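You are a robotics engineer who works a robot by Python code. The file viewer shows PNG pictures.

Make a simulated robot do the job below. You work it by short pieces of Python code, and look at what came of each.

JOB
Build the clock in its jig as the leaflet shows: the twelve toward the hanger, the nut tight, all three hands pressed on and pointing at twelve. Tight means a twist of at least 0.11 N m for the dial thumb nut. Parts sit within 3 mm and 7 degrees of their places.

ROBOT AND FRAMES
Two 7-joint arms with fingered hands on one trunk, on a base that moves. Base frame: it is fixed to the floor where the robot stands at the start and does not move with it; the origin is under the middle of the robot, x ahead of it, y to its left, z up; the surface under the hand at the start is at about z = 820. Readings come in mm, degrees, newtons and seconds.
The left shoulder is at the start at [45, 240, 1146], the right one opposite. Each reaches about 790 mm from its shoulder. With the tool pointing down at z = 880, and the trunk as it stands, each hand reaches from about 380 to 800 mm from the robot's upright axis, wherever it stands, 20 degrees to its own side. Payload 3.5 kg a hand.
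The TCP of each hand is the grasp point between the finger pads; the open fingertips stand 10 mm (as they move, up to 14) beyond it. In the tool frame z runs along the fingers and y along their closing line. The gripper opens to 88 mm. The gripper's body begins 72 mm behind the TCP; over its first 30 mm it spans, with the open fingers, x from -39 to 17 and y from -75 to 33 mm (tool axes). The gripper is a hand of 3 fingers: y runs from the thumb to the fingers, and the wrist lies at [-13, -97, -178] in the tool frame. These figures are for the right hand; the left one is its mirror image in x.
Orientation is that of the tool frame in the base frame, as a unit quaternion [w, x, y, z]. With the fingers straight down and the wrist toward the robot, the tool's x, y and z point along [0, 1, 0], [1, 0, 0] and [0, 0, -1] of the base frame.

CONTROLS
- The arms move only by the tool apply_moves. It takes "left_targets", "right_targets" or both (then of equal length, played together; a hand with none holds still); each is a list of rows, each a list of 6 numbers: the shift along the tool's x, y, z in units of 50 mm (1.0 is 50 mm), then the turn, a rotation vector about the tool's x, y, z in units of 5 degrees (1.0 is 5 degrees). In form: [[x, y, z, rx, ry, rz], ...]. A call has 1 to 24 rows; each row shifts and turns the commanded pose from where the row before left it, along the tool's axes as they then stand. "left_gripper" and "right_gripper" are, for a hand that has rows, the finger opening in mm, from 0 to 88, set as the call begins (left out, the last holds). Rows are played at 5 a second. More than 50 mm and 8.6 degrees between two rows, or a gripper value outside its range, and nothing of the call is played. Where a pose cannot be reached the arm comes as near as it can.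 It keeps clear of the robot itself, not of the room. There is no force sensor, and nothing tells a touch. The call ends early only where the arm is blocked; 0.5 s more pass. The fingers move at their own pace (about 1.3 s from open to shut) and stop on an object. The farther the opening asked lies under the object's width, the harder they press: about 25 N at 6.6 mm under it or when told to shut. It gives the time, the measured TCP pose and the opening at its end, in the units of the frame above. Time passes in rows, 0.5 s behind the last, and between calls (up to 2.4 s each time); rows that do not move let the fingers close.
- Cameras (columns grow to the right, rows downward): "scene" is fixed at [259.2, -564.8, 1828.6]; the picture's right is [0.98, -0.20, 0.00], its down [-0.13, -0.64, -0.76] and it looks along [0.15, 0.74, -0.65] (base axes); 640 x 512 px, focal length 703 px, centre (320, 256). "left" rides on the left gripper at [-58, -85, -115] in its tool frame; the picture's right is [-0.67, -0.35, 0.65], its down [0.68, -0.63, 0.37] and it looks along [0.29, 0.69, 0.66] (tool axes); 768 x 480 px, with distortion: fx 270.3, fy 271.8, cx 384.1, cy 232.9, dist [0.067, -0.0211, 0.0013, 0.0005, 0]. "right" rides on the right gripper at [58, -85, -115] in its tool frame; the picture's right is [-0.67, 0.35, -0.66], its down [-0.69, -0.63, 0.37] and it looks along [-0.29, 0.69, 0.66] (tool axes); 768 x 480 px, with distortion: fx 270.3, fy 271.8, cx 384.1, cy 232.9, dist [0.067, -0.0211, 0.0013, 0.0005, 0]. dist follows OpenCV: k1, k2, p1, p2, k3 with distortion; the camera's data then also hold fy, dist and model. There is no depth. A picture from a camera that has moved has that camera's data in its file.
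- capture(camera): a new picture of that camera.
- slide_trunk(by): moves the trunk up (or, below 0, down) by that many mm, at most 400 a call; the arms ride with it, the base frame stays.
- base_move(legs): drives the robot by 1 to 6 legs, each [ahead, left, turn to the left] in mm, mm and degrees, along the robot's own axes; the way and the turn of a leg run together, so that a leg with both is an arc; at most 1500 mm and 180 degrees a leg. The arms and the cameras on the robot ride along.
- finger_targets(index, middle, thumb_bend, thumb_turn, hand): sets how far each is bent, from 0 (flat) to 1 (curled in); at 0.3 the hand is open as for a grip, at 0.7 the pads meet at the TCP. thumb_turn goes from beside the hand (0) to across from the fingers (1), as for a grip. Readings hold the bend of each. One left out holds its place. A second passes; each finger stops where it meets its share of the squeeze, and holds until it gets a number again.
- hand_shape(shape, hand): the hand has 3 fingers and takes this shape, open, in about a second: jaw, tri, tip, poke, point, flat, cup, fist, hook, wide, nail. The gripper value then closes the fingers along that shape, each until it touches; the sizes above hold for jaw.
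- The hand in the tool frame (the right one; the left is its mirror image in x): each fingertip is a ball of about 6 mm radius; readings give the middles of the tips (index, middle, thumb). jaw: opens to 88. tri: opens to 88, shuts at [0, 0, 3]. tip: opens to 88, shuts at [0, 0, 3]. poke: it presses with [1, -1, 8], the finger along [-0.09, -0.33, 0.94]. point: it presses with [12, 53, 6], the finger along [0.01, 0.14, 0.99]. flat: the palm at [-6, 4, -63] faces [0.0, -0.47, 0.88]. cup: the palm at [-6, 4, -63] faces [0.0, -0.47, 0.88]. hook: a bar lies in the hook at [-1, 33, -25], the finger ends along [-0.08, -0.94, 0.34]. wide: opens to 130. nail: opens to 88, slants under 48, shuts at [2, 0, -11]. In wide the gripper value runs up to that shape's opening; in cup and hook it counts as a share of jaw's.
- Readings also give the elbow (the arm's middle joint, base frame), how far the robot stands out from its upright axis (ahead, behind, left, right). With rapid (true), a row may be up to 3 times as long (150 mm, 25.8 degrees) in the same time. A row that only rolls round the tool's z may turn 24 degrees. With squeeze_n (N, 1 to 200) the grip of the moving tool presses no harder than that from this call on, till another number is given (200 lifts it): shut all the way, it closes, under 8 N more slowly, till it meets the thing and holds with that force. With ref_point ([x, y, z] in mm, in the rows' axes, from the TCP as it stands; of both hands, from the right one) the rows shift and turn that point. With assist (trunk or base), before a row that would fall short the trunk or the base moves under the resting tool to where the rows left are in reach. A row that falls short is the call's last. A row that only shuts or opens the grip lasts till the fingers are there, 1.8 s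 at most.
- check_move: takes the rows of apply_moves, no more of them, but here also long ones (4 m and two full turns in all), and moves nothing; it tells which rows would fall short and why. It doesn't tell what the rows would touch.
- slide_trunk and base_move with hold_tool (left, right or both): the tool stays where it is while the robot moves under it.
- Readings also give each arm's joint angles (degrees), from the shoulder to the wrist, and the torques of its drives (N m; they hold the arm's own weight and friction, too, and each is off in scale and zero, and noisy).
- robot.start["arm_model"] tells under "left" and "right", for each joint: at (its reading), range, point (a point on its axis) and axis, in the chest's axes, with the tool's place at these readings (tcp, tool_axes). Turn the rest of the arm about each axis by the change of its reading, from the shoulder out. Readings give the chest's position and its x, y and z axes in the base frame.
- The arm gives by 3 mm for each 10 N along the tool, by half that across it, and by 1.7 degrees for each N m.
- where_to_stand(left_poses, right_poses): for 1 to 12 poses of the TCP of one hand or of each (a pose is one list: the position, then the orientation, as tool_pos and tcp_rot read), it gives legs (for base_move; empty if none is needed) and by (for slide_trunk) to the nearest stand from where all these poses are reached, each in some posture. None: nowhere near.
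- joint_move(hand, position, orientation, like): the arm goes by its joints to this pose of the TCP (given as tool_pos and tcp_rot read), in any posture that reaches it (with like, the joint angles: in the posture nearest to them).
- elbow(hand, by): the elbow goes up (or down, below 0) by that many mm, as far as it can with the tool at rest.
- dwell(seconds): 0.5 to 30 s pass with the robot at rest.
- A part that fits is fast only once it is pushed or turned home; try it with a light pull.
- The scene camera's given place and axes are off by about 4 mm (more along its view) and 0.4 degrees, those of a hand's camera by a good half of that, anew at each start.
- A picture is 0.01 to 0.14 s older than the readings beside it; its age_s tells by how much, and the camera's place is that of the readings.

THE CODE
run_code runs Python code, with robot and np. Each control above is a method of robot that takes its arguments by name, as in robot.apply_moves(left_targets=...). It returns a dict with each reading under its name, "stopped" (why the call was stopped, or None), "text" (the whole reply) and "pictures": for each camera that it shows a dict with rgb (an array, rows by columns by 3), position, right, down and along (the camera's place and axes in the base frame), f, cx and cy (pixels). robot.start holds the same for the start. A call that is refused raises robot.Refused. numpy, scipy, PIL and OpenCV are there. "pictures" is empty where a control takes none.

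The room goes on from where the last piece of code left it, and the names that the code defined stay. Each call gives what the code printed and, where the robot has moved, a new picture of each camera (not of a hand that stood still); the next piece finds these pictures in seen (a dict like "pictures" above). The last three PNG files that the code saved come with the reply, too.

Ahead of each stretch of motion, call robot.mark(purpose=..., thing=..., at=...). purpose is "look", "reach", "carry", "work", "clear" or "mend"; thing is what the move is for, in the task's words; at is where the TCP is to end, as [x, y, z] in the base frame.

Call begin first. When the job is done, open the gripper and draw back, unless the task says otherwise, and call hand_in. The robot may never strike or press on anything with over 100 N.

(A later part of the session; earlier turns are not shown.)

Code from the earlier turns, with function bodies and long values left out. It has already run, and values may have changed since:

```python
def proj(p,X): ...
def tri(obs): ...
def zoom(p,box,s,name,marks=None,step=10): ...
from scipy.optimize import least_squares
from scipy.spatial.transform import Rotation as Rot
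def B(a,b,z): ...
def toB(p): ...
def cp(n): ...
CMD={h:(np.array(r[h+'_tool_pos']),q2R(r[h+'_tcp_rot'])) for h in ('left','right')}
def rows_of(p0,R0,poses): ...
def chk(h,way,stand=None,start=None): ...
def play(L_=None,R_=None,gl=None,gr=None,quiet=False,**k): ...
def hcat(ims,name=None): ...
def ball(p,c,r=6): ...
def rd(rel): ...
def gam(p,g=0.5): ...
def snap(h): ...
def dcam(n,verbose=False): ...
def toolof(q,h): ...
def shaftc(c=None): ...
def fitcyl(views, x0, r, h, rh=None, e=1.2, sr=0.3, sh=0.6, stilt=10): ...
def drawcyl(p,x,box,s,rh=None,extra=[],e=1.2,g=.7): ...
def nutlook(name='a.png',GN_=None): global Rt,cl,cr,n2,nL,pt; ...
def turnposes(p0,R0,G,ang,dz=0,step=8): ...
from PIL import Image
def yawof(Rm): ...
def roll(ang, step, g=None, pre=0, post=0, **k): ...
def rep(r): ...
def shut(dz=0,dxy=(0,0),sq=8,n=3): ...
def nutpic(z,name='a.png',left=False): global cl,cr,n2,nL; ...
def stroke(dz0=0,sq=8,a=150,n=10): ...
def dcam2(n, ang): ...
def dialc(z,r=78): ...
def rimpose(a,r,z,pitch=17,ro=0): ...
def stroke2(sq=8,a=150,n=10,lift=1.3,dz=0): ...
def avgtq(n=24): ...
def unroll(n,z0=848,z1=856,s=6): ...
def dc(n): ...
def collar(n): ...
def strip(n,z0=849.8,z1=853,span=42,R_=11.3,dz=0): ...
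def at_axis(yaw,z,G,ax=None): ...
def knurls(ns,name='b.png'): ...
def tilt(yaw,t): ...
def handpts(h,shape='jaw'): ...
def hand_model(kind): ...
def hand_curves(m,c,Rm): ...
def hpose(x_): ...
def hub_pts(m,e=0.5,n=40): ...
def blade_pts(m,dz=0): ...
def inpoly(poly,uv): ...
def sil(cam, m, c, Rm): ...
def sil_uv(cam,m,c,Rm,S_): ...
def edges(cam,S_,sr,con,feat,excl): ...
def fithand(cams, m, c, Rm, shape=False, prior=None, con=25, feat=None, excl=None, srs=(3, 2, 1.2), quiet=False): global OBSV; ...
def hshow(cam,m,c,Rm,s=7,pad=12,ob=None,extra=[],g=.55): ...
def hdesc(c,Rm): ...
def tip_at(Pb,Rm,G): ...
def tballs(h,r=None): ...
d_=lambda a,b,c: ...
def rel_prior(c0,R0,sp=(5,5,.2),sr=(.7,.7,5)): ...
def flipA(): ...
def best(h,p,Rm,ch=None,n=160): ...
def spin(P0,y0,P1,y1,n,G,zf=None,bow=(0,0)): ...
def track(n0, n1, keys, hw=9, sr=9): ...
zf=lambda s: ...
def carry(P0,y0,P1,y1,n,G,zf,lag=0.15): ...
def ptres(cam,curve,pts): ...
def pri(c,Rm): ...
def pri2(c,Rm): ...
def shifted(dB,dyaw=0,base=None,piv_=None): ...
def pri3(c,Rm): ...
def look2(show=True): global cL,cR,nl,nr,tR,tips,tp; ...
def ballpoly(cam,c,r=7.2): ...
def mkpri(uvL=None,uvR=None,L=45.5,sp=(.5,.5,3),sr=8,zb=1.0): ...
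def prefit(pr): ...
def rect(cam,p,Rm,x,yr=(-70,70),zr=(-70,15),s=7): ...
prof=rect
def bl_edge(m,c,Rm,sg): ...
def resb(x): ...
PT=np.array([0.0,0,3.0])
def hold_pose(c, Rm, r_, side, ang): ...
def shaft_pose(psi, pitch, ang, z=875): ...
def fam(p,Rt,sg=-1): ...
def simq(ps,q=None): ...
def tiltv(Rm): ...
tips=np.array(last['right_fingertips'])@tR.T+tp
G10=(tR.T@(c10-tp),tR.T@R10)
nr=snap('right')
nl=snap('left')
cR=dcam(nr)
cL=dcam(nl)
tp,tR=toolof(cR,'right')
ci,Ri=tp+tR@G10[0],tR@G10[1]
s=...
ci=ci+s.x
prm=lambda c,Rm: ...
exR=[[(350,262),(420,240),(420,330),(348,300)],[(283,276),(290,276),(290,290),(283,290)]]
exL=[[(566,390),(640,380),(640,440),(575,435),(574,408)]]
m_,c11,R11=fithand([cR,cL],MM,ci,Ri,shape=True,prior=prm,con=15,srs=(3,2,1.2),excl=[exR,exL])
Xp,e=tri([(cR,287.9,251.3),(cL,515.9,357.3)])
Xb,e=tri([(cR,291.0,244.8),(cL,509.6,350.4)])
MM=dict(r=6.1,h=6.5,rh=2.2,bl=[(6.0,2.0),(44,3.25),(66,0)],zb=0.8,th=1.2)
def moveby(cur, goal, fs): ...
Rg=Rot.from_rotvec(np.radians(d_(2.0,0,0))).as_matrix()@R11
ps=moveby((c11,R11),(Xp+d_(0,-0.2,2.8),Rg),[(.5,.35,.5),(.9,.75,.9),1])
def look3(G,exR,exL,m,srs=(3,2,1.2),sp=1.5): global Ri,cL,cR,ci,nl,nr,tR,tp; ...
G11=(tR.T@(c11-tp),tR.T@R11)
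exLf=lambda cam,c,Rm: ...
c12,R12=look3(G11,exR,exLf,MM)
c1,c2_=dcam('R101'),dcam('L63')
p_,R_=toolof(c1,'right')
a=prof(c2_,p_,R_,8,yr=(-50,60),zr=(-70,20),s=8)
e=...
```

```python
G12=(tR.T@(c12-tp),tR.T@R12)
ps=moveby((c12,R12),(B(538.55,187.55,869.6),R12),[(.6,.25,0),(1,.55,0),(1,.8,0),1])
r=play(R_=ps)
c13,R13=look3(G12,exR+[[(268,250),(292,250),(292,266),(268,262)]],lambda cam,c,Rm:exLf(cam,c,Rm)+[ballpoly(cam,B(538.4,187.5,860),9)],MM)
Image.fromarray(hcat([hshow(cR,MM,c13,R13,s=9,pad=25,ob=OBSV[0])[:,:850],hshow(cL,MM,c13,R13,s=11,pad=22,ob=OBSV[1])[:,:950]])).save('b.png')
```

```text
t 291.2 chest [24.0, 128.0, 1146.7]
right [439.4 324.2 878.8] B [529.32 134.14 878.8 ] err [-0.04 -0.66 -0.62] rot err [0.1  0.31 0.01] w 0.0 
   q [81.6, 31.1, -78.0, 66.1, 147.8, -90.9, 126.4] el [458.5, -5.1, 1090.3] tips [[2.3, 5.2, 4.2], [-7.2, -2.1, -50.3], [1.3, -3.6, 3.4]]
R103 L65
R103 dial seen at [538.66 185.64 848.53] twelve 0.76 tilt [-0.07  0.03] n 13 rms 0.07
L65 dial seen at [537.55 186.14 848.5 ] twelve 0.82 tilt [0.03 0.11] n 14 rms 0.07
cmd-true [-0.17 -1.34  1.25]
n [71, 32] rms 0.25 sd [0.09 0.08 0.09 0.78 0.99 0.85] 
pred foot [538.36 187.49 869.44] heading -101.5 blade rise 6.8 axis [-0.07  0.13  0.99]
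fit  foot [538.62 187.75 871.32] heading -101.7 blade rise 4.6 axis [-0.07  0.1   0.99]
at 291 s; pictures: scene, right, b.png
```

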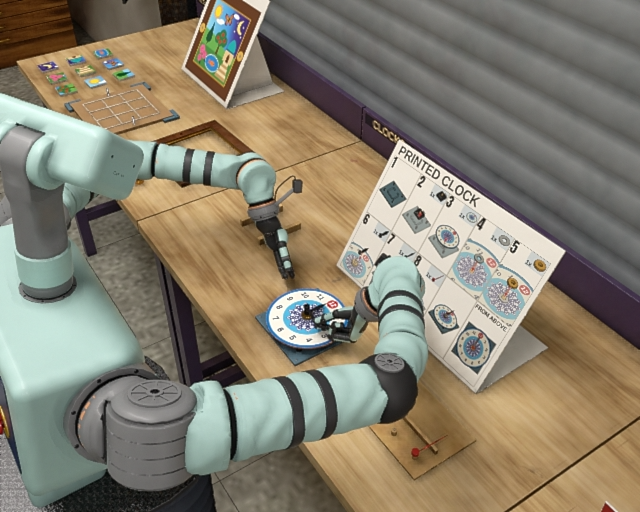

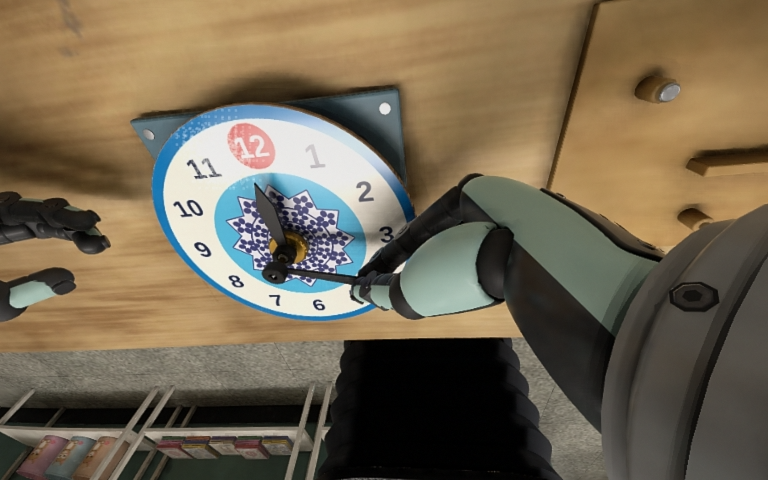

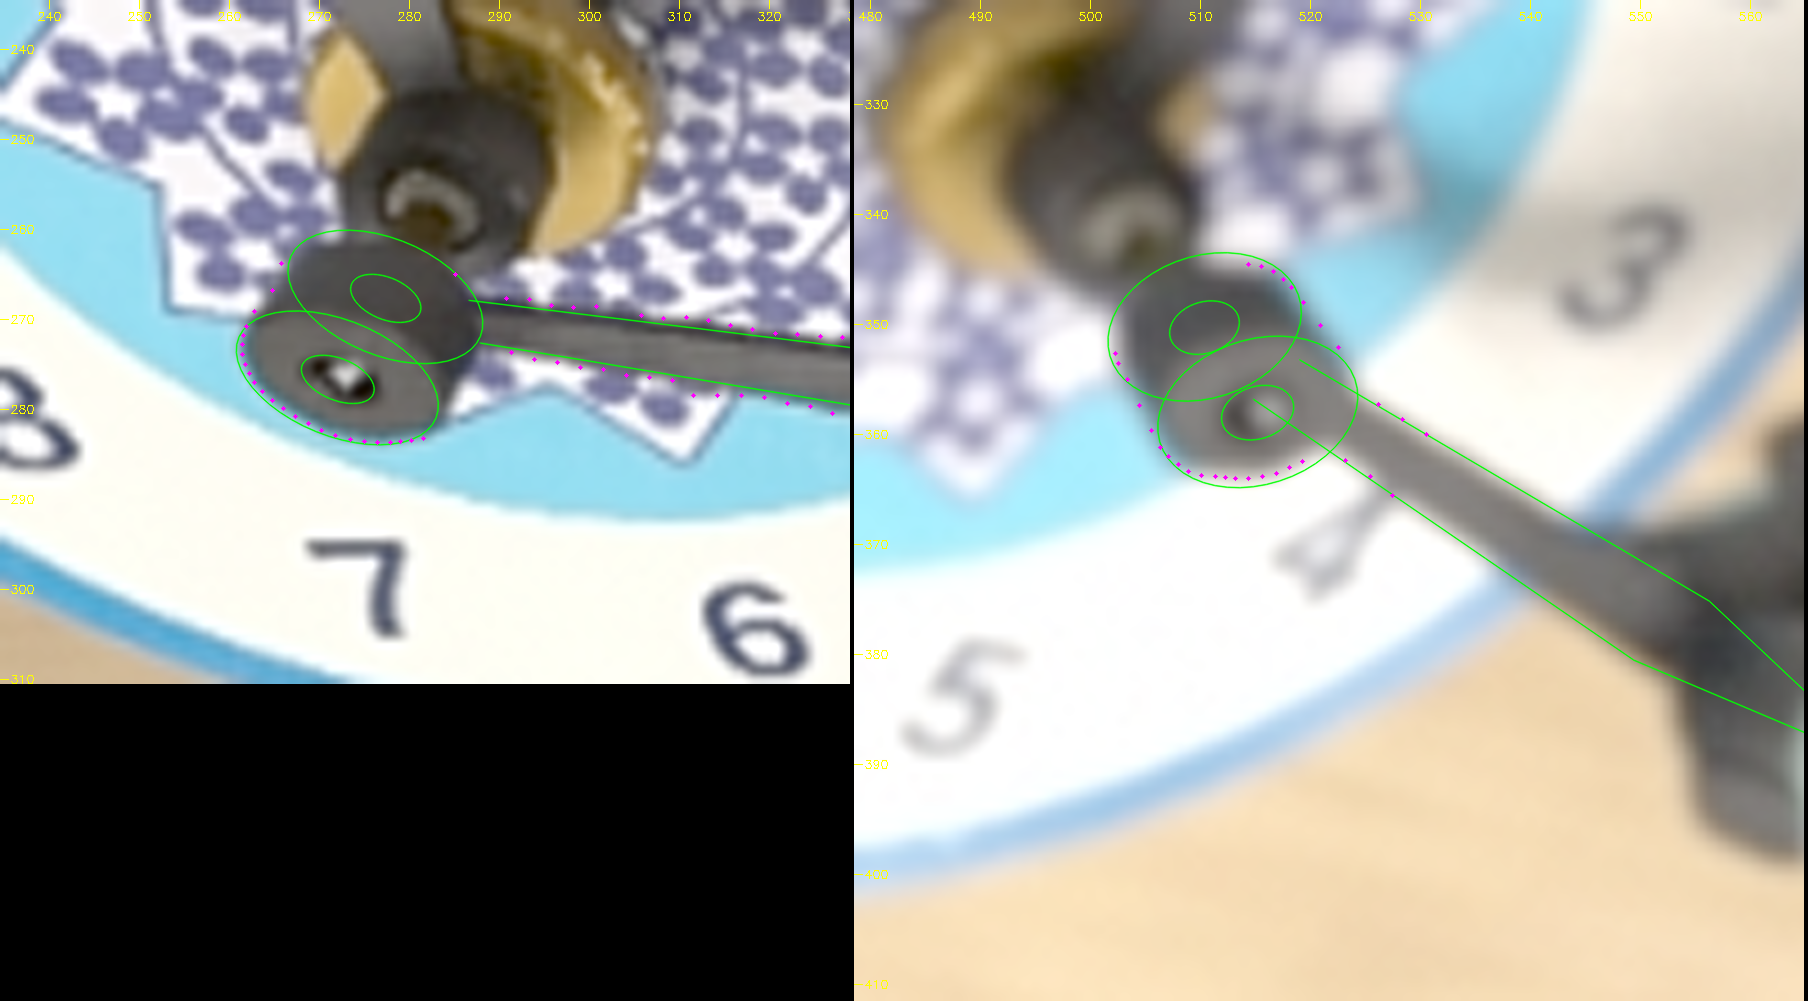

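```python
pc,Rc=CMD['right'];G13=(tR.T@(c13-tp),tR.T@R13)
r=play(R_=[(pc+d_(-0.5,0.6,-0.3),Rc),(pc+d_(-0.6,0.6,-1.2),Rc)])
c14,R14=look3(G13,exR+[[(268,250),(292,250),(292,266),(268,262)]],lambda cam,c,Rm:exLf(cam,c,Rm)+[ballpoly(cam,B(538.4,187.5,860),9)],MM)
Image.fromarray(hcat([hshow(cR,MM,c14,R14,s=9,pad=25,ob=OBSV[0])[:,:850],hshow(cL,MM,c14,R14,s=11,pad=22,ob=OBSV[1])[:,:950]])).save('b.png')
```

```text
t 292.1 chest [24.0, 128.0, 1146.7]
right [439.2 323.7 877.8] B [528.95 133.76 877.8 ] err [ 0.54 -1.49 -0.42] rot err [0.1  0.31 0.01] w 0.0 
   q [81.5, 31.0, -78.0, 65.9, 147.7, -90.8, 126.3] el [458.5, -5.1, 1090.3] tips [[2.3, 5.2, 4.2], [-7.2, -2.1, -50.3], [1.3, -3.6, 3.4]]
R104 L66
R104 dial seen at [538.16 184.75 847.77] twelve 0.76 tilt [-0.01  0.11] n 13 rms 0.08
L66 dial seen at [537.54 186.05 848.47] twelve 0.83 tilt [0.04 0.11] n 15 rms 0.08
cmd-true [-0.86 -0.89  1.26]
n [68, 26] rms 0.25 sd [0.11 0.08 0.1  0.73 1.04 0.77] 
pred foot [538.74 187.9  870.11] heading -101.8 blade rise 4.6 axis [-0.07  0.1   0.99]
fit  foot [538.68 187.69 868.68] heading -101.2 blade rise 6.7 axis [-0.07  0.13  0.99]
at 292 s; pictures: scene, b.png
```

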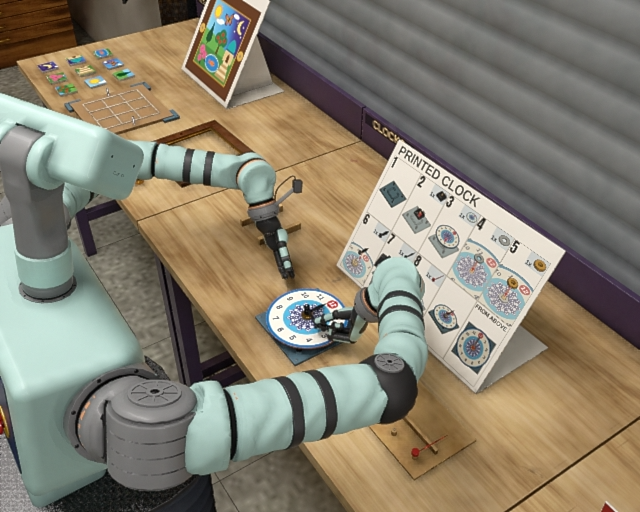

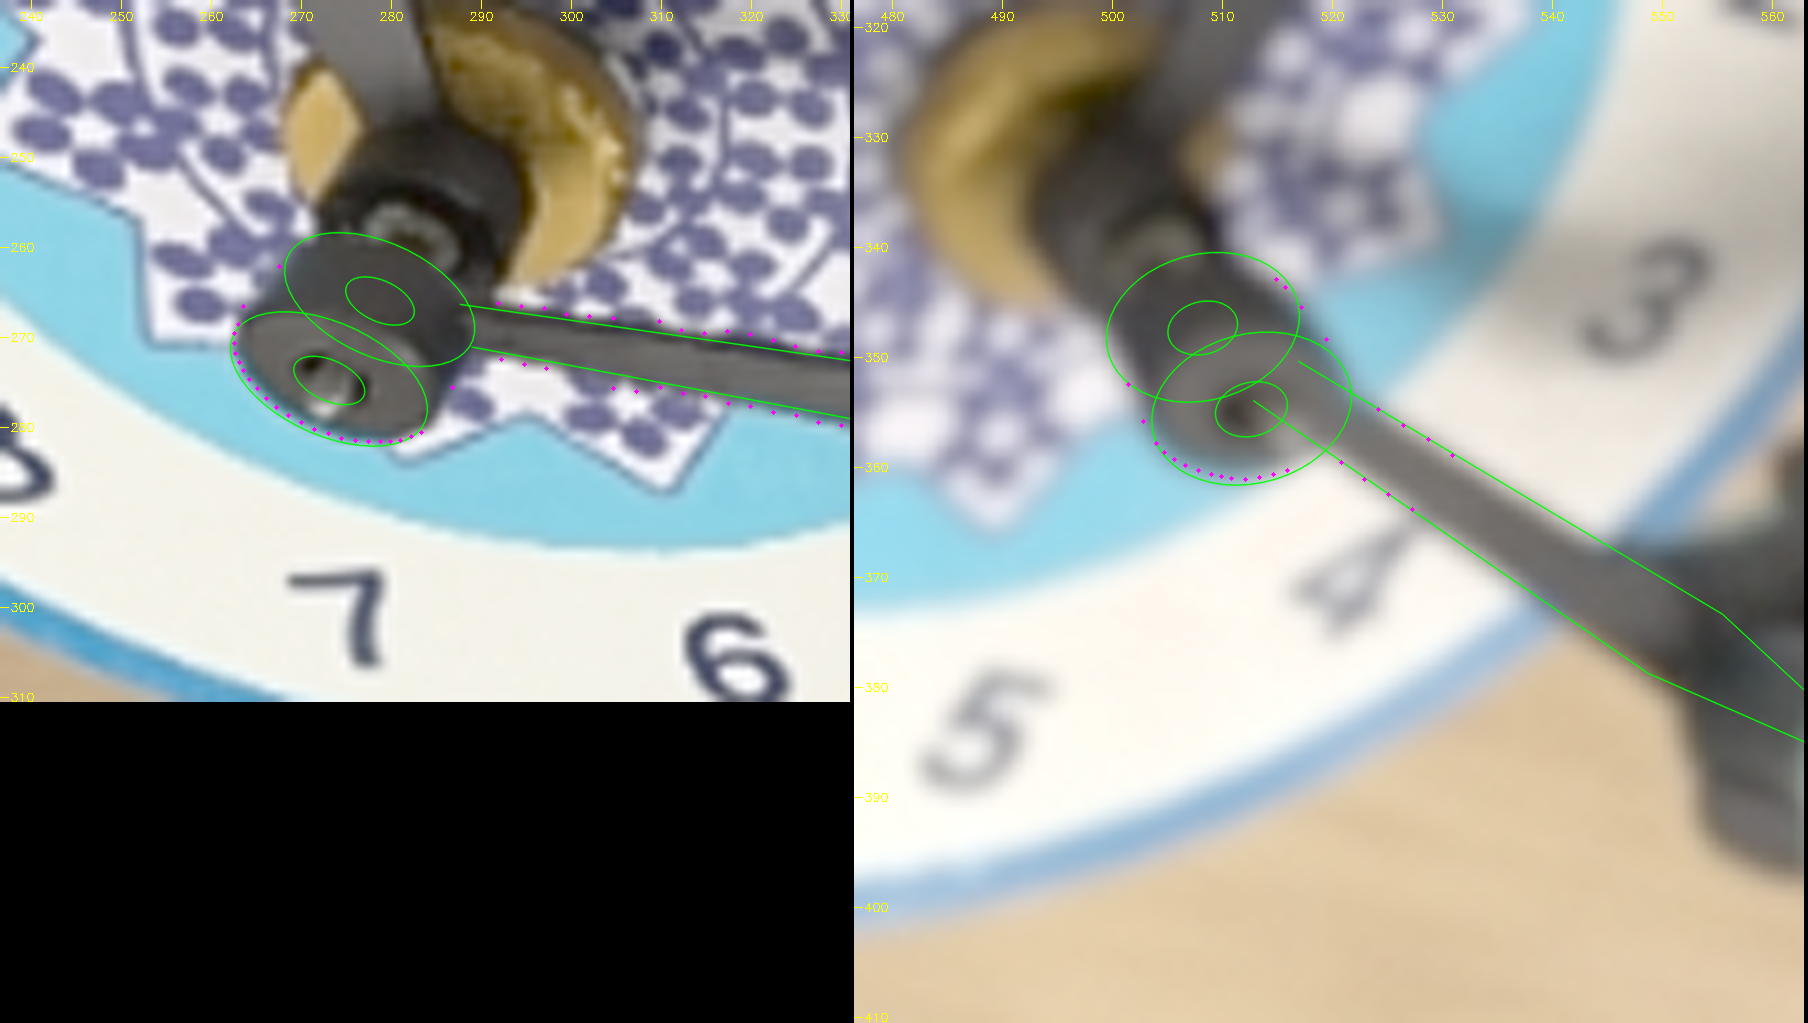

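```python
pc,Rc=CMD['right'];u=-Rc[:,2].copy();u[2]=0;u/=np.linalg.norm(u)
Rg=rd(2);pg=B(538.5,187.5,897)-Rg@PT+d_(0.5,-1.3,1.8)
ps=[(pc+[0,0,-0.5],Rc)]*2+[(pc+u*5+[0,0,-1],Rc),(pc+u*14+[0,0,-1],Rc),(pc+u*24+[0,0,3],Rc)]
p0=ps[-1][0];rv=Rot.from_matrix(Rg@Rc.T).as_rotvec();n=11;print(np.degrees(np.linalg.norm(rv)))
ps2=[]
for i in range(1,n+1):
    s=i/n;k1=p0+u*8+[0,0,32];k2=pg+[0,0,14]
    ps2.append(((1-s)**3*p0+3*s*(1-s)**2*k1+3*s*s*(1-s)*k2+s**3*pg,Rot.from_rotvec(rv*s).as_matrix()@Rc))
print([toB(p).round(0).tolist() for p,_ in ps2]);chk('right',ps+ps2)
robot.mark(purpose='reach',thing='minute hand (hub, to turn it to twelve)',at=(B(538.5,187.5,871)-Rg@PT).tolist())
r=play(R_=ps,gr=11,squeeze_n=8,quiet=True)
nl=snap('left');Image.fromarray(zoom(gam(cp(nl),.7),(470,300,620,440),7,None)).save('a.png')
```

```text
92.97128173167265
[[545.0, 117.0, 889.0], [545.0, 120.0, 896.0], [545.0, 126.0, 901.0], [545.0, 135.0, 905.0], [544.0, 144.0, 908.0], [543.0, 154.0, 909.0], [542.0, 164.0, 910.0], [541.0, 172.0, 909.0], [540.0, 180.0, 908.0], [539.0, 184.0, 905.0], [539.0, 186.0, 902.0]]
every row is in reach
right fingertips at the last pose, as now bent (base frame): [[433.0, 379.0, 897.0], [430.0, 367.0, 951.0], [425.0, 374.0, 898.0]]
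at 295 s; pictures: scene, right, a.png
```

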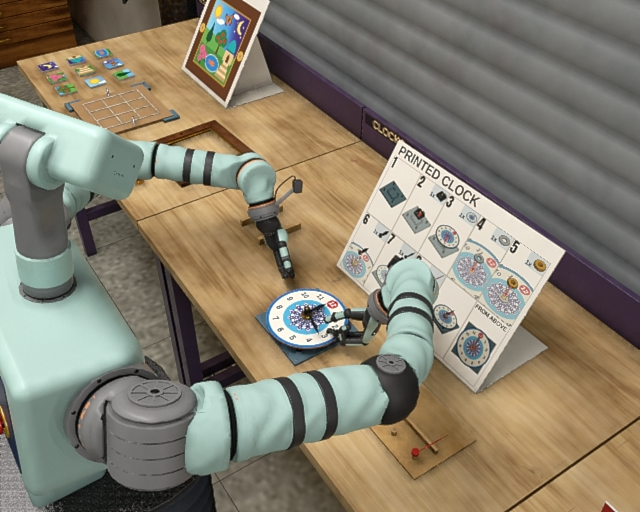

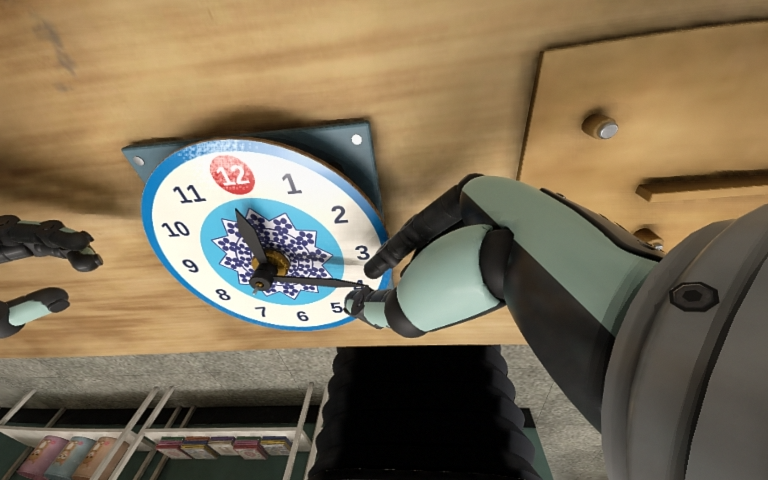

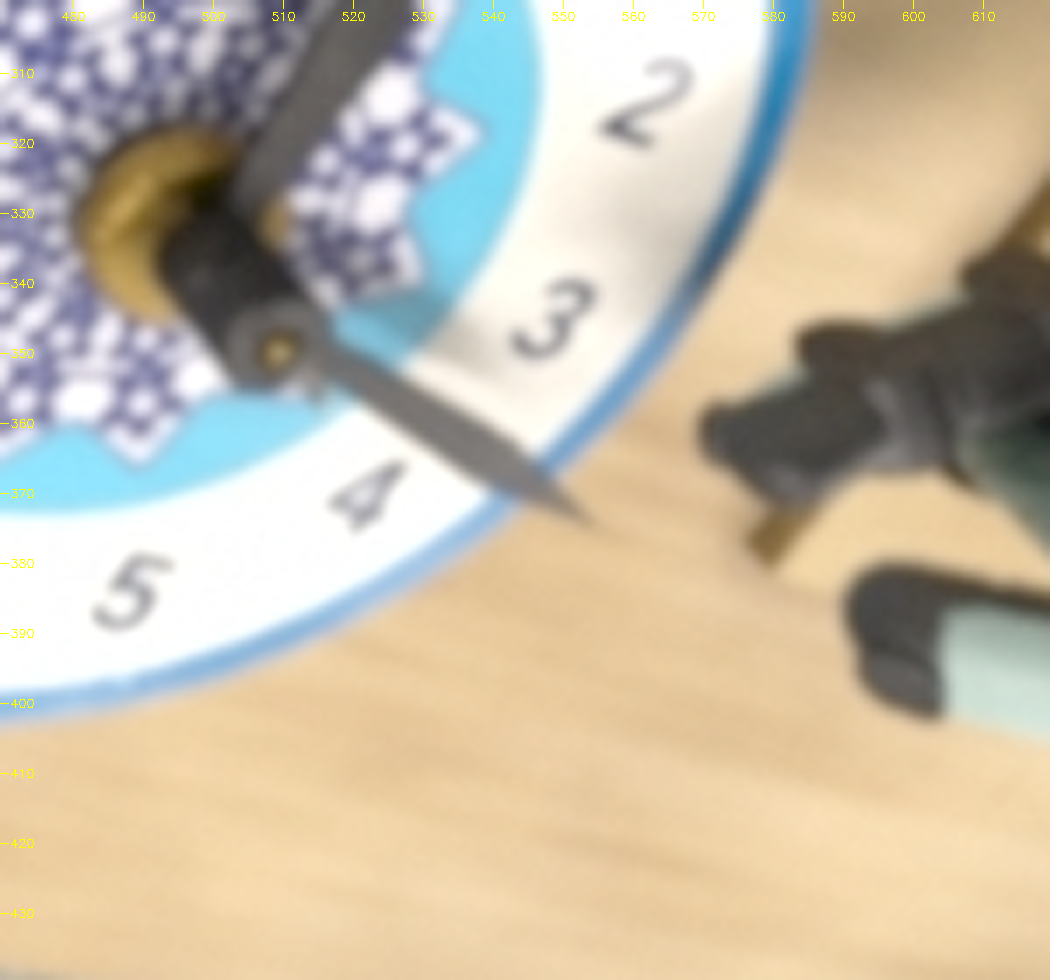

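```python
nr=snap('right');cR=dcam(nr);cL=dcam(nl)
Image.fromarray(zoom(gam(cR,.6),(235,235,385,310),11,None)).save('a.png')
ci,Ri=hpose([538.5,187.6,864.5,-101,5,0])
pr=mkpri([555.0,375.0],None,L=66,sp=(.4,.4,2),zb=.8);cc,RR=prefit(pr)
exR=[[(345,275),(420,270),(420,330),(340,310)],[(245,250),(290,250),(290,272),(245,272)]]
exL=[[(485,320),(520,320),(516,342),(498,350)]]
_,c15,R15=fithand([cR,cL],MM,cc,RR,prior=pr,con=15,excl=[exR,exL],srs=(3,2,1.2))
print(hdesc(c15,R15),'tip',toB(c15+R15@[66,0,.8]))
Image.fromarray(hcat([hshow(cR,MM,c15,R15,s=7,pad=18,ob=OBSV[0]),hshow(cL,MM,c15,R15,s=10,pad=16,ob=OBSV[1])])).save('b.png')
```

```text
R105 dial seen at [538.89 185.35 847.39] twelve 0.77 tilt [-0.    0.14] n 14 rms 0.09
L67 dial seen at [537.59 186.09 848.63] twelve 0.82 tilt [0.04 0.06] n 18 rms 0.15
pre foot [538.49 187.6  864.63] heading -103.5 blade rise -2.7 axis [-0.01 -0.05  1.  ] 0.09291230007116755
n [71, 49] rms 0.23 sd [0.12 0.08 0.1  0.33 1.28 0.2 ] 
foot [538.48 188.02 863.86] heading -103.0 blade rise -1.8 axis [ 0.04 -0.04  1.  ] tip [523.68 123.71 862.6 ]
at 295 s; pictures: a.png
```

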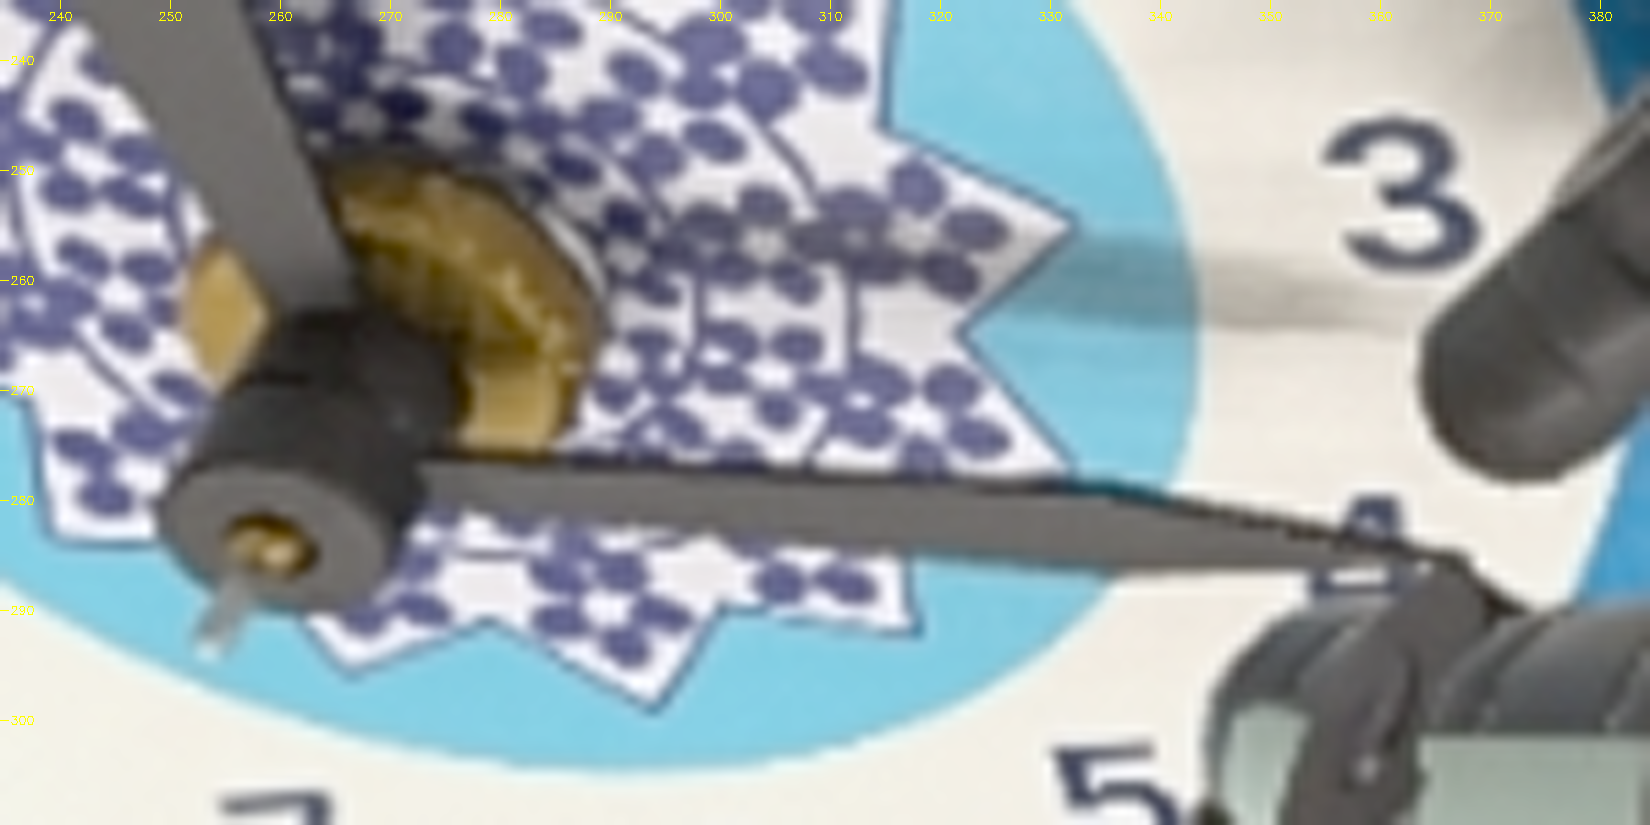

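```python
pc,Rc=CMD['right']
Rg=rd(-8);pg=B(538.5,187.7,884)-Rg@PT+d_(0.5,-1.3,1.8)
p0=pc;rv=Rot.from_matrix(Rg@Rc.T).as_rotvec();n=12;print(np.degrees(np.linalg.norm(rv)))
ps2=[]
for i in range(1,n+1):
    s=i/n;k1=p0+u*6+[0,0,42];k2=pg+[0,0,30];er=min(1,i/(n-1))
    ps2.append(((1-s)**3*p0+3*s*(1-s)**2*k1+3*s*s*(1-s)*k2+s**3*pg,Rot.from_rotvec(rv*er).as_matrix()@Rc))
for p,Rm in ps2:print(toB(p).round(0),'idx',toB(p+Rm@[0,19,3]).round(0),'th',toB(p+Rm@[0,-19,3]).round(0),'mPIP',toB(p+Rm@[-9,35,-30]).round(0))
print(np.linalg.norm(np.array(rows_of(pc,Rc,ps2))[:,3:],axis=1).max()*5);chk('right',ps2)
```

```text
87.58041251109617
[544. 117. 891.] idx [546. 112. 872.] th [539. 126. 907.] mPIP [562.  78. 871.]
[545. 120. 898.] idx [549. 115. 880.] th [537. 129. 914.] mPIP [567.  82. 883.]
[545. 125. 904.] idx [551. 119. 887.] th [535. 135. 918.] mPIP [571.  88. 894.]
[544. 132. 909.] idx [553. 126. 893.] th [532. 142. 920.] mPIP [574.  97. 903.]
[544. 141. 911.] idx [554. 134. 896.] th [530. 150. 921.] mPIP [576. 107. 910.]
[543. 150. 912.] idx [555. 143. 899.] th [527. 158. 920.] mPIP [578. 119. 917.]
[542. 159. 911.] idx [556. 153. 900.] th [525. 166. 917.] mPIP [578. 130. 922.]
[541. 167. 910.] idx [557. 162. 900.] th [523. 174. 913.] mPIP [578. 142. 925.]
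[540. 175. 906.] idx [557. 170. 899.] th [522. 180. 908.] mPIP [577. 153. 927.]
[540. 181. 902.] idx [558. 177. 896.] th [521. 185. 901.] mPIP [575. 163. 927.]
[539. 185. 896.] idx [558. 182. 893.] th [520. 188. 893.] mPIP [573. 171. 926.]
[539. 186. 889.] idx [558. 184. 886.] th [520. 189. 886.] mPIP [572. 173. 919.]
7.9618556828269345
every row is in reach
right fingertips at the last pose, as now bent (base frame): [[441.0, 378.0, 884.0], [428.0, 367.0, 927.0], [417.0, 372.0, 885.0]]
at 295 s; pictures: scene
```

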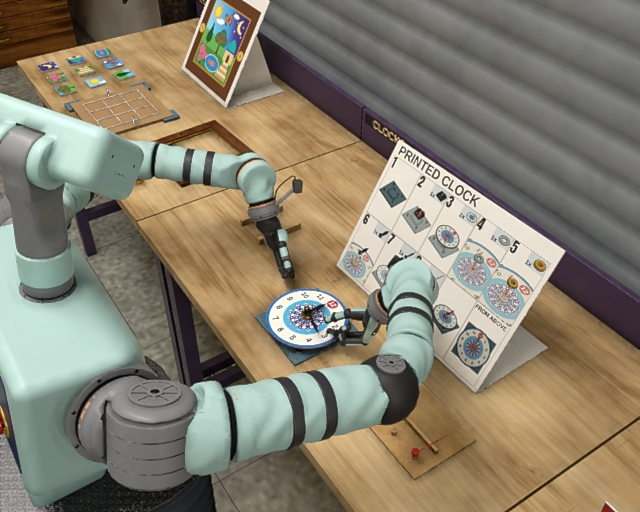

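```python
r=play(R_=ps2,gr=24,squeeze_n=25)
PM=PT;look2()
Image.fromarray(hcat([hshow(cR,MM,c15,R15,s=7,pad=35,extra=[ball(cR,tips[0]),ball(cR,tips[2])])[:,:950],hshow(cL,MM,c15,R15,s=8,pad=35,extra=[ball(cL,tips[0]),ball(cL,tips[2])])[:,:1000]])).save('b.png')
```

```text
t 297.4 chest [23.7, 128.4, 1146.7]
right [429.9 375.2 887.2] B [539.8  184.95 887.2 ] err [ 1.29 -1.04 -1.6 ] rot err [-0.04  0.32 -0.23] w 26.1 
   q [104.0, 18.1, -96.6, 92.8, 85.8, -93.2, 142.0] el [424.2, 87.0, 1182.6] tips [[0.3, 17.3, 3.6], [-6.6, -3.0, -39.2], [0.0, -17.7, 2.1]]
R106 L68
R106 dial seen at [538.35 185.29 848.16] twelve 0.98 tilt [-0.32  0.18] n 18 rms 0.13
L68 dial seen at [537.53 185.89 848.39] twelve 0.85 tilt [-0.01 -0.02] n 14 rms 0.16
PM true [539.53 187.08 883.98] cmd-true [-0.56 -0.66  1.82] yaw -8.6 idx [556.67 184.8  883.17] thumb [522.04 189.71 885.09] w 26.1
at 297 s; pictures: scene, right, b.png
```

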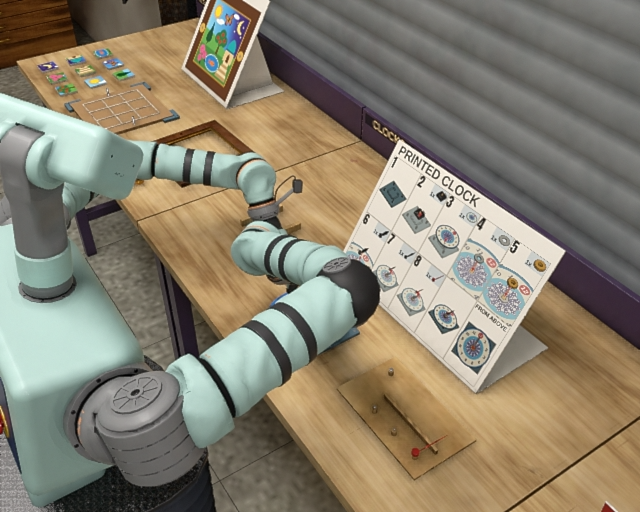

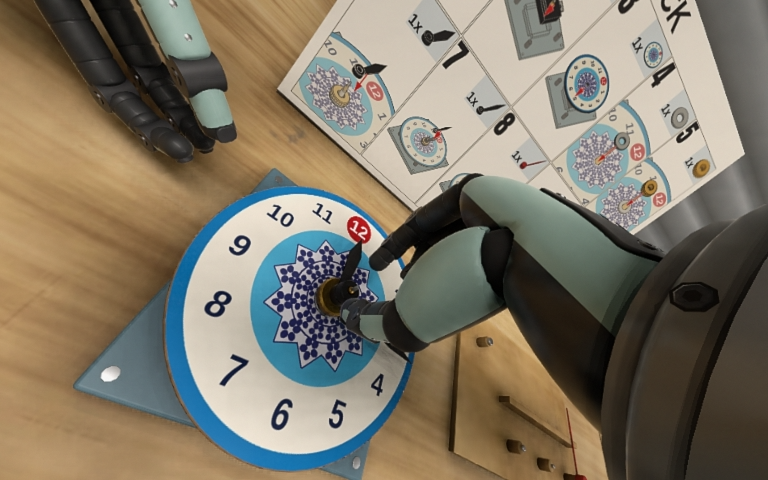

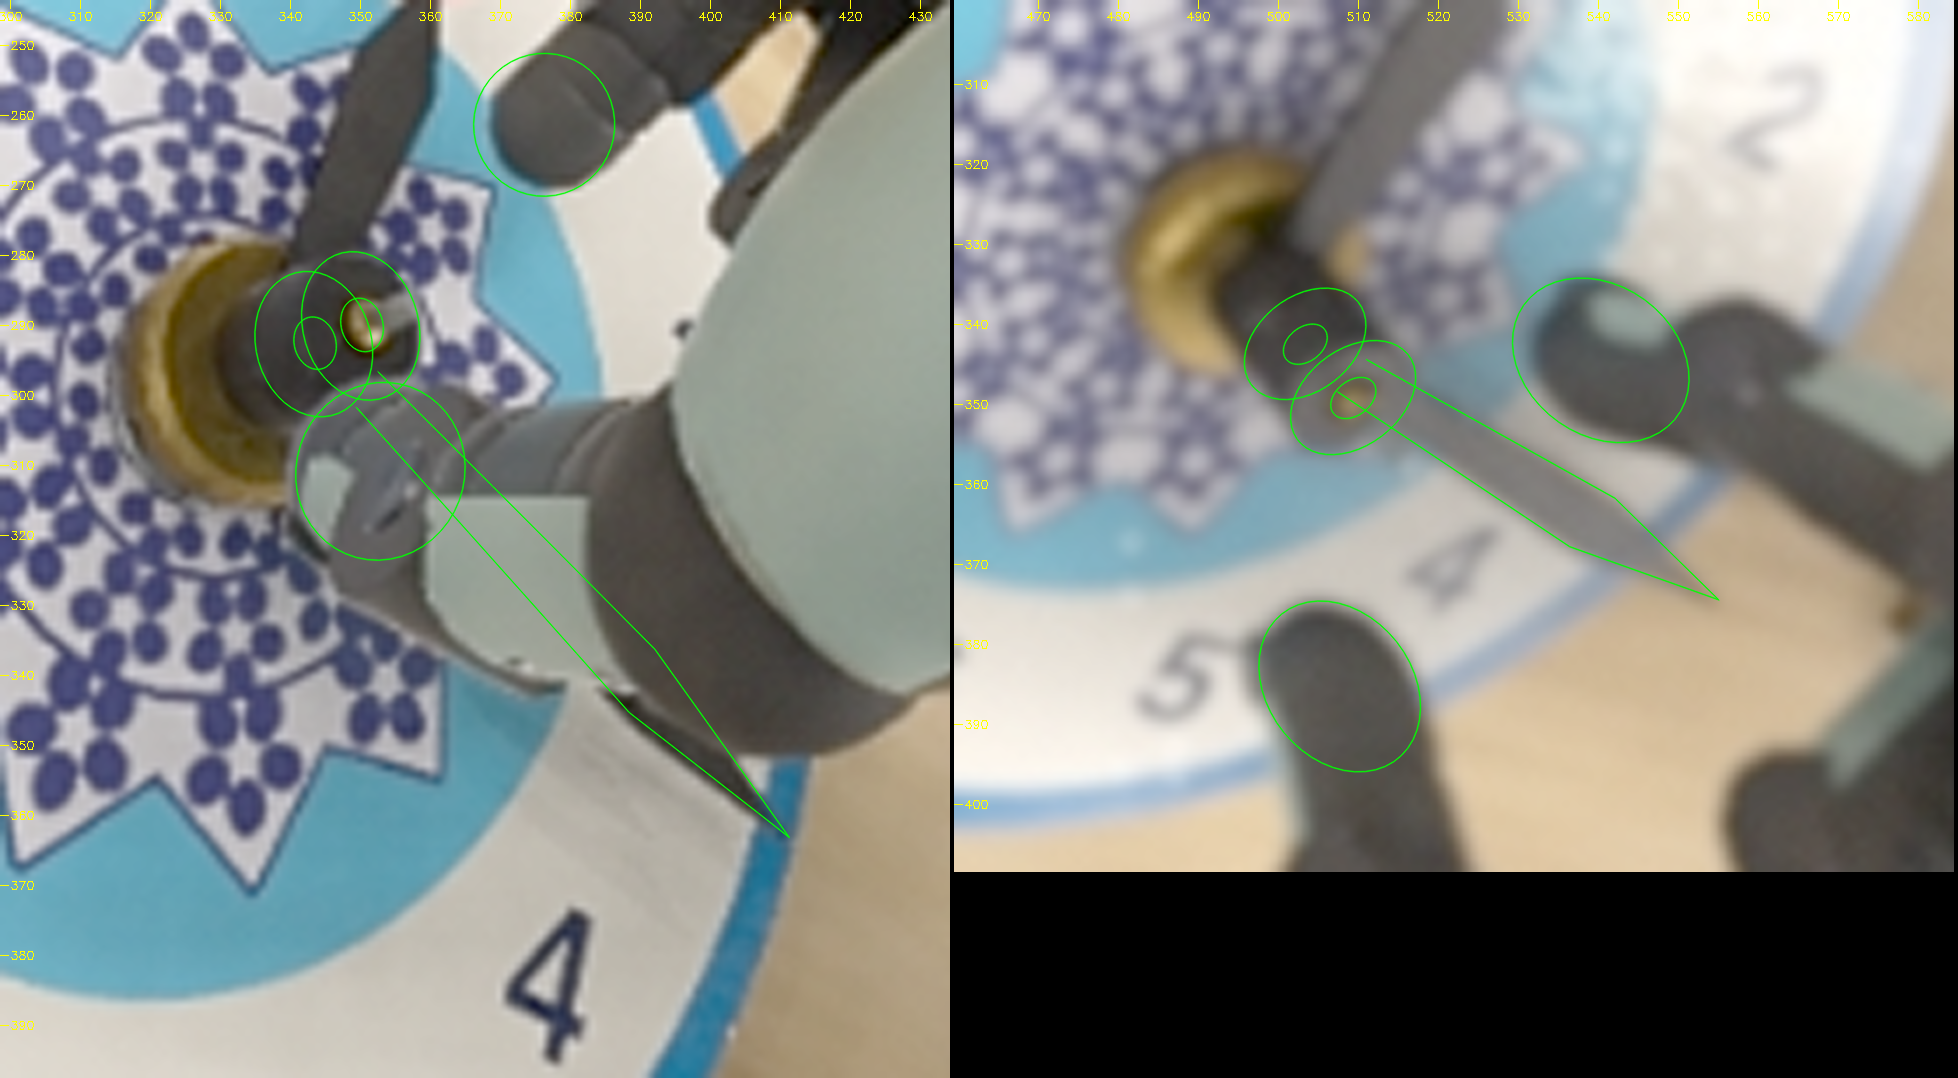

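```python
pc,Rc=CMD['right'];dd=B(538.5,187.45,867.8)-(tp+tR@PT)
r=play(R_=[(pc+np.r_[dd[:2]*a,dd[2]*b],Rc) for a,b in((.8,.3),(1,.65),(1,.9),(1,1))],gr=20,squeeze_n=25,quiet=True)
look2()
Image.fromarray(hcat([hshow(cR,MM,c15,R15,s=7,pad=35,extra=[ball(cR,tips[0]),ball(cR,tips[2])])[:,:950],hshow(cL,MM,c15,R15,s=8,pad=35,extra=[ball(cL,tips[0]),ball(cL,tips[2])])[:,:1000]])).save('b.png')
```

```text
R107 L69
R107 dial seen at [538.59 184.83 848.49] twelve 1.04 tilt [-0.35  0.06] n 16 rms 0.13
L69 dial seen at [537.49 185.84 848.3 ] twelve 1.00 tilt [-0.15 -0.14] n 12 rms 0.10
PM true [537.68 188.19 868.37] cmd-true [ 0.25 -1.4   1.25] yaw -8.6 idx [553.06 186.37 866.69] thumb [520.84 191.04 869.88] w 19.4
at 299 s; pictures: scene, right, b.png
```

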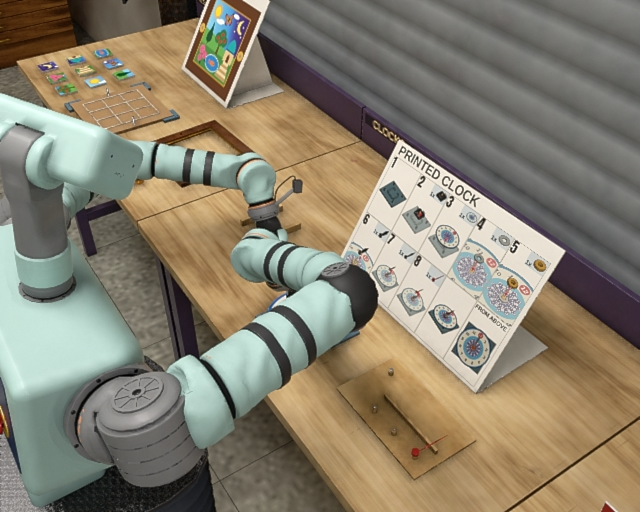

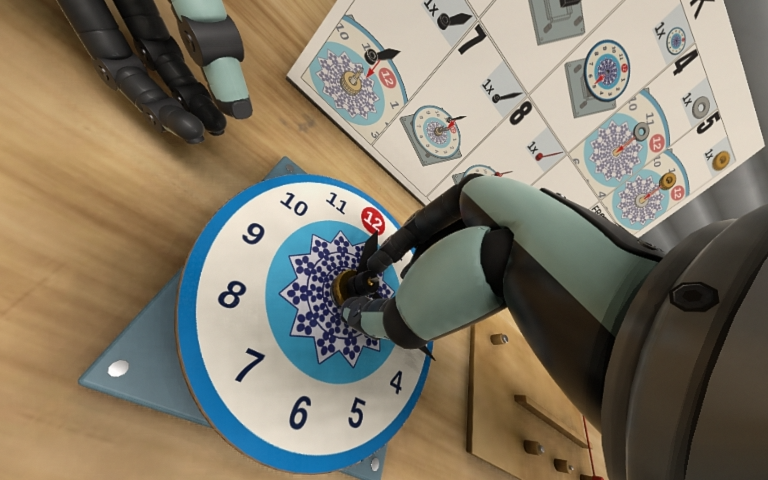

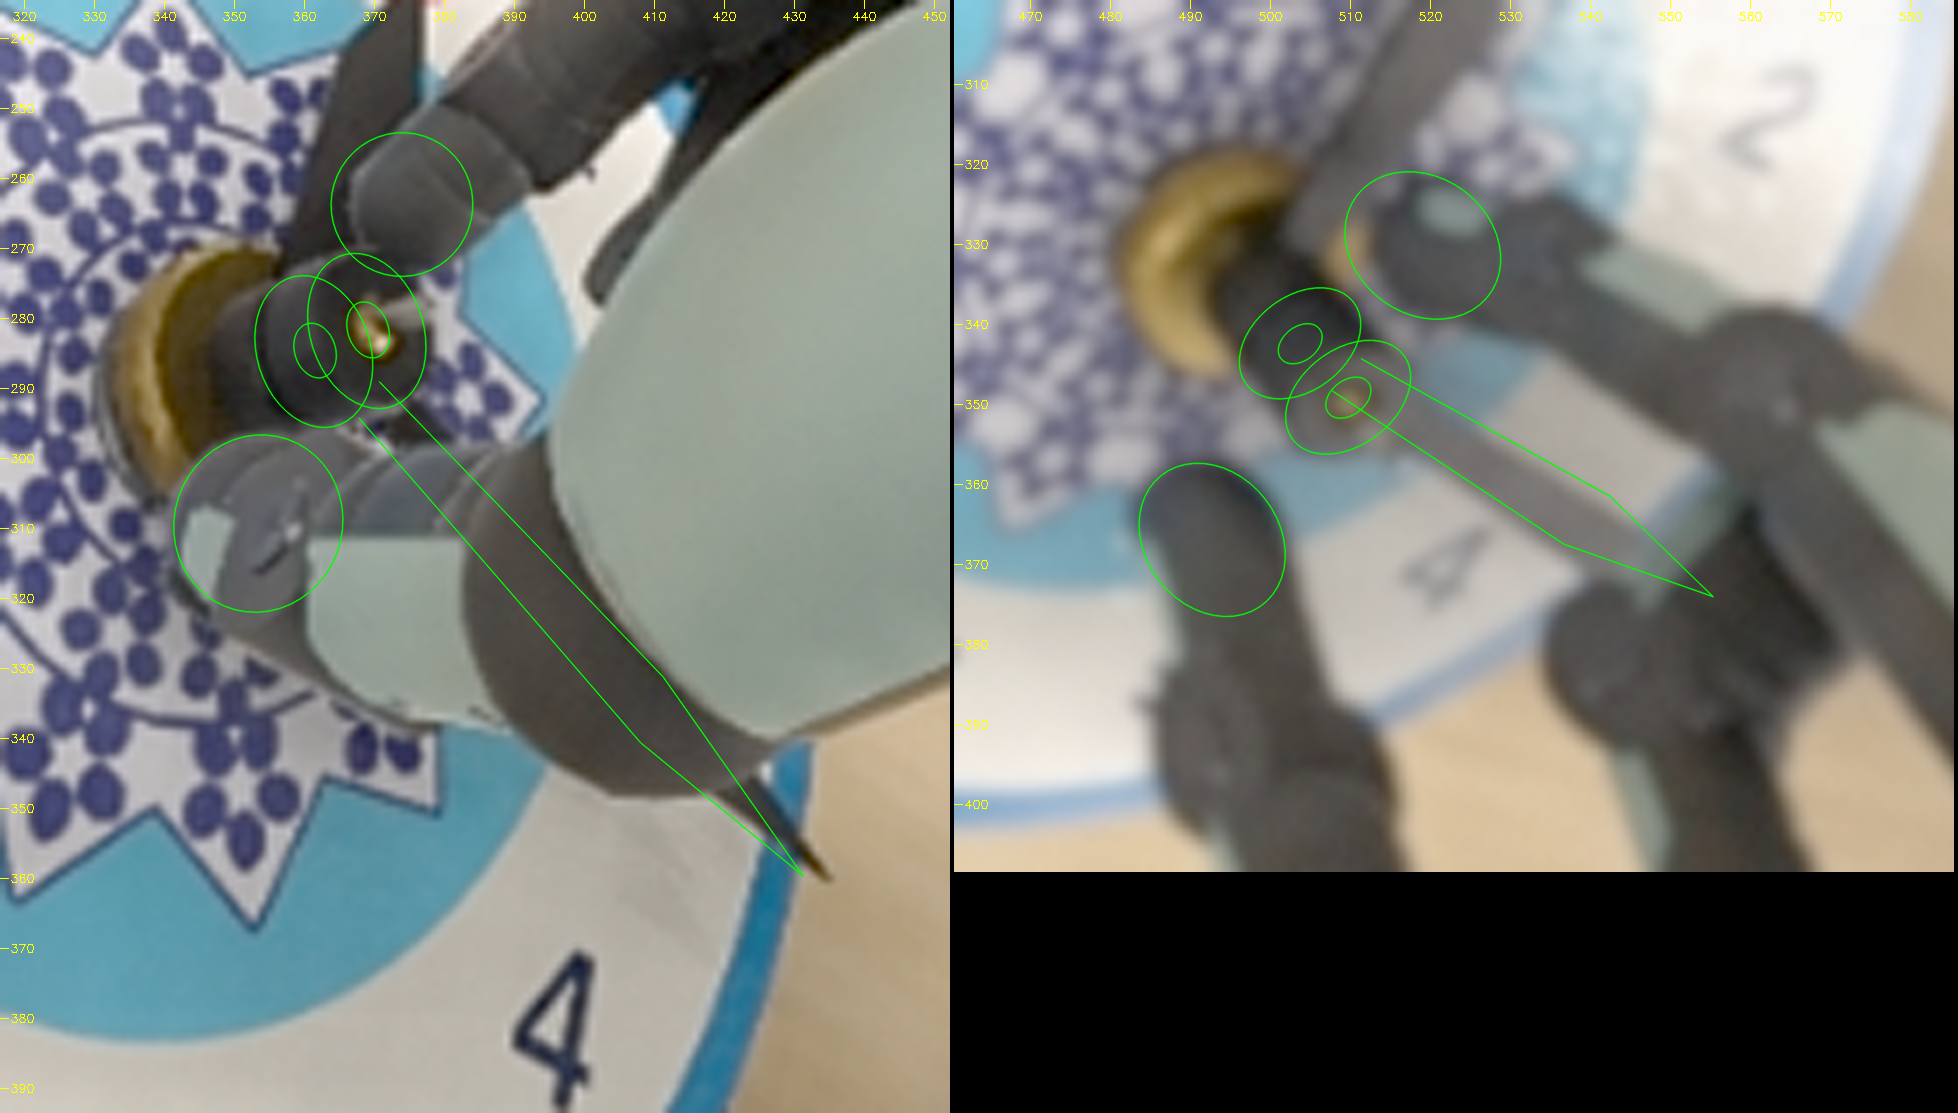

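```python
pc,Rc=CMD['right']
r=play(R_=[(pc+d_(0.8,-0.9,-1.0),Rc)]*5,gr=0,squeeze_n=3)
look2()
Image.fromarray(hcat([hshow(cR,MM,c15,R15,s=7,pad=35,extra=[ball(cR,tips[0]),ball(cR,tips[2])])[:,:950],hshow(cL,MM,c15,R15,s=8,pad=35,extra=[ball(cL,tips[0]),ball(cL,tips[2])])[:,:1000]])).save('b.png')
```

```text
t 299.7 chest [23.7, 128.5, 1146.7]
right [429.8 373.8 870.2] B [539.18 183.69 870.2 ] err [ 1.2  -1.86 -1.42] rot err [ 0.03  0.41 -0.23] w 8.0 
   q [102.2, 17.1, -97.6, 91.8, 83.6, -92.3, 142.4] el [426.0, 90.0, 1168.1] tips [[1.0, 8.4, 4.0], [-7.1, -3.9, -42.7], [0.2, -11.9, 2.3]]
R108 L70
R108 dial seen at [536.98 186.17 847.59] twelve 0.92 tilt [-0.42  0.08] n 17 rms 0.10
L70 dial seen at [536.87 186.34 848.35] twelve 1.00 tilt [-0.17 -0.08] n 12 rms 0.09
PM true [539.63 186.4  867.24] cmd-true [-0.9  -0.51  1.38] yaw -8.6 idx [548.07 186.14 866.14] thumb [527.9  188.37 868.08] w 8.0
at 300 s; pictures: scene, right, b.png
```

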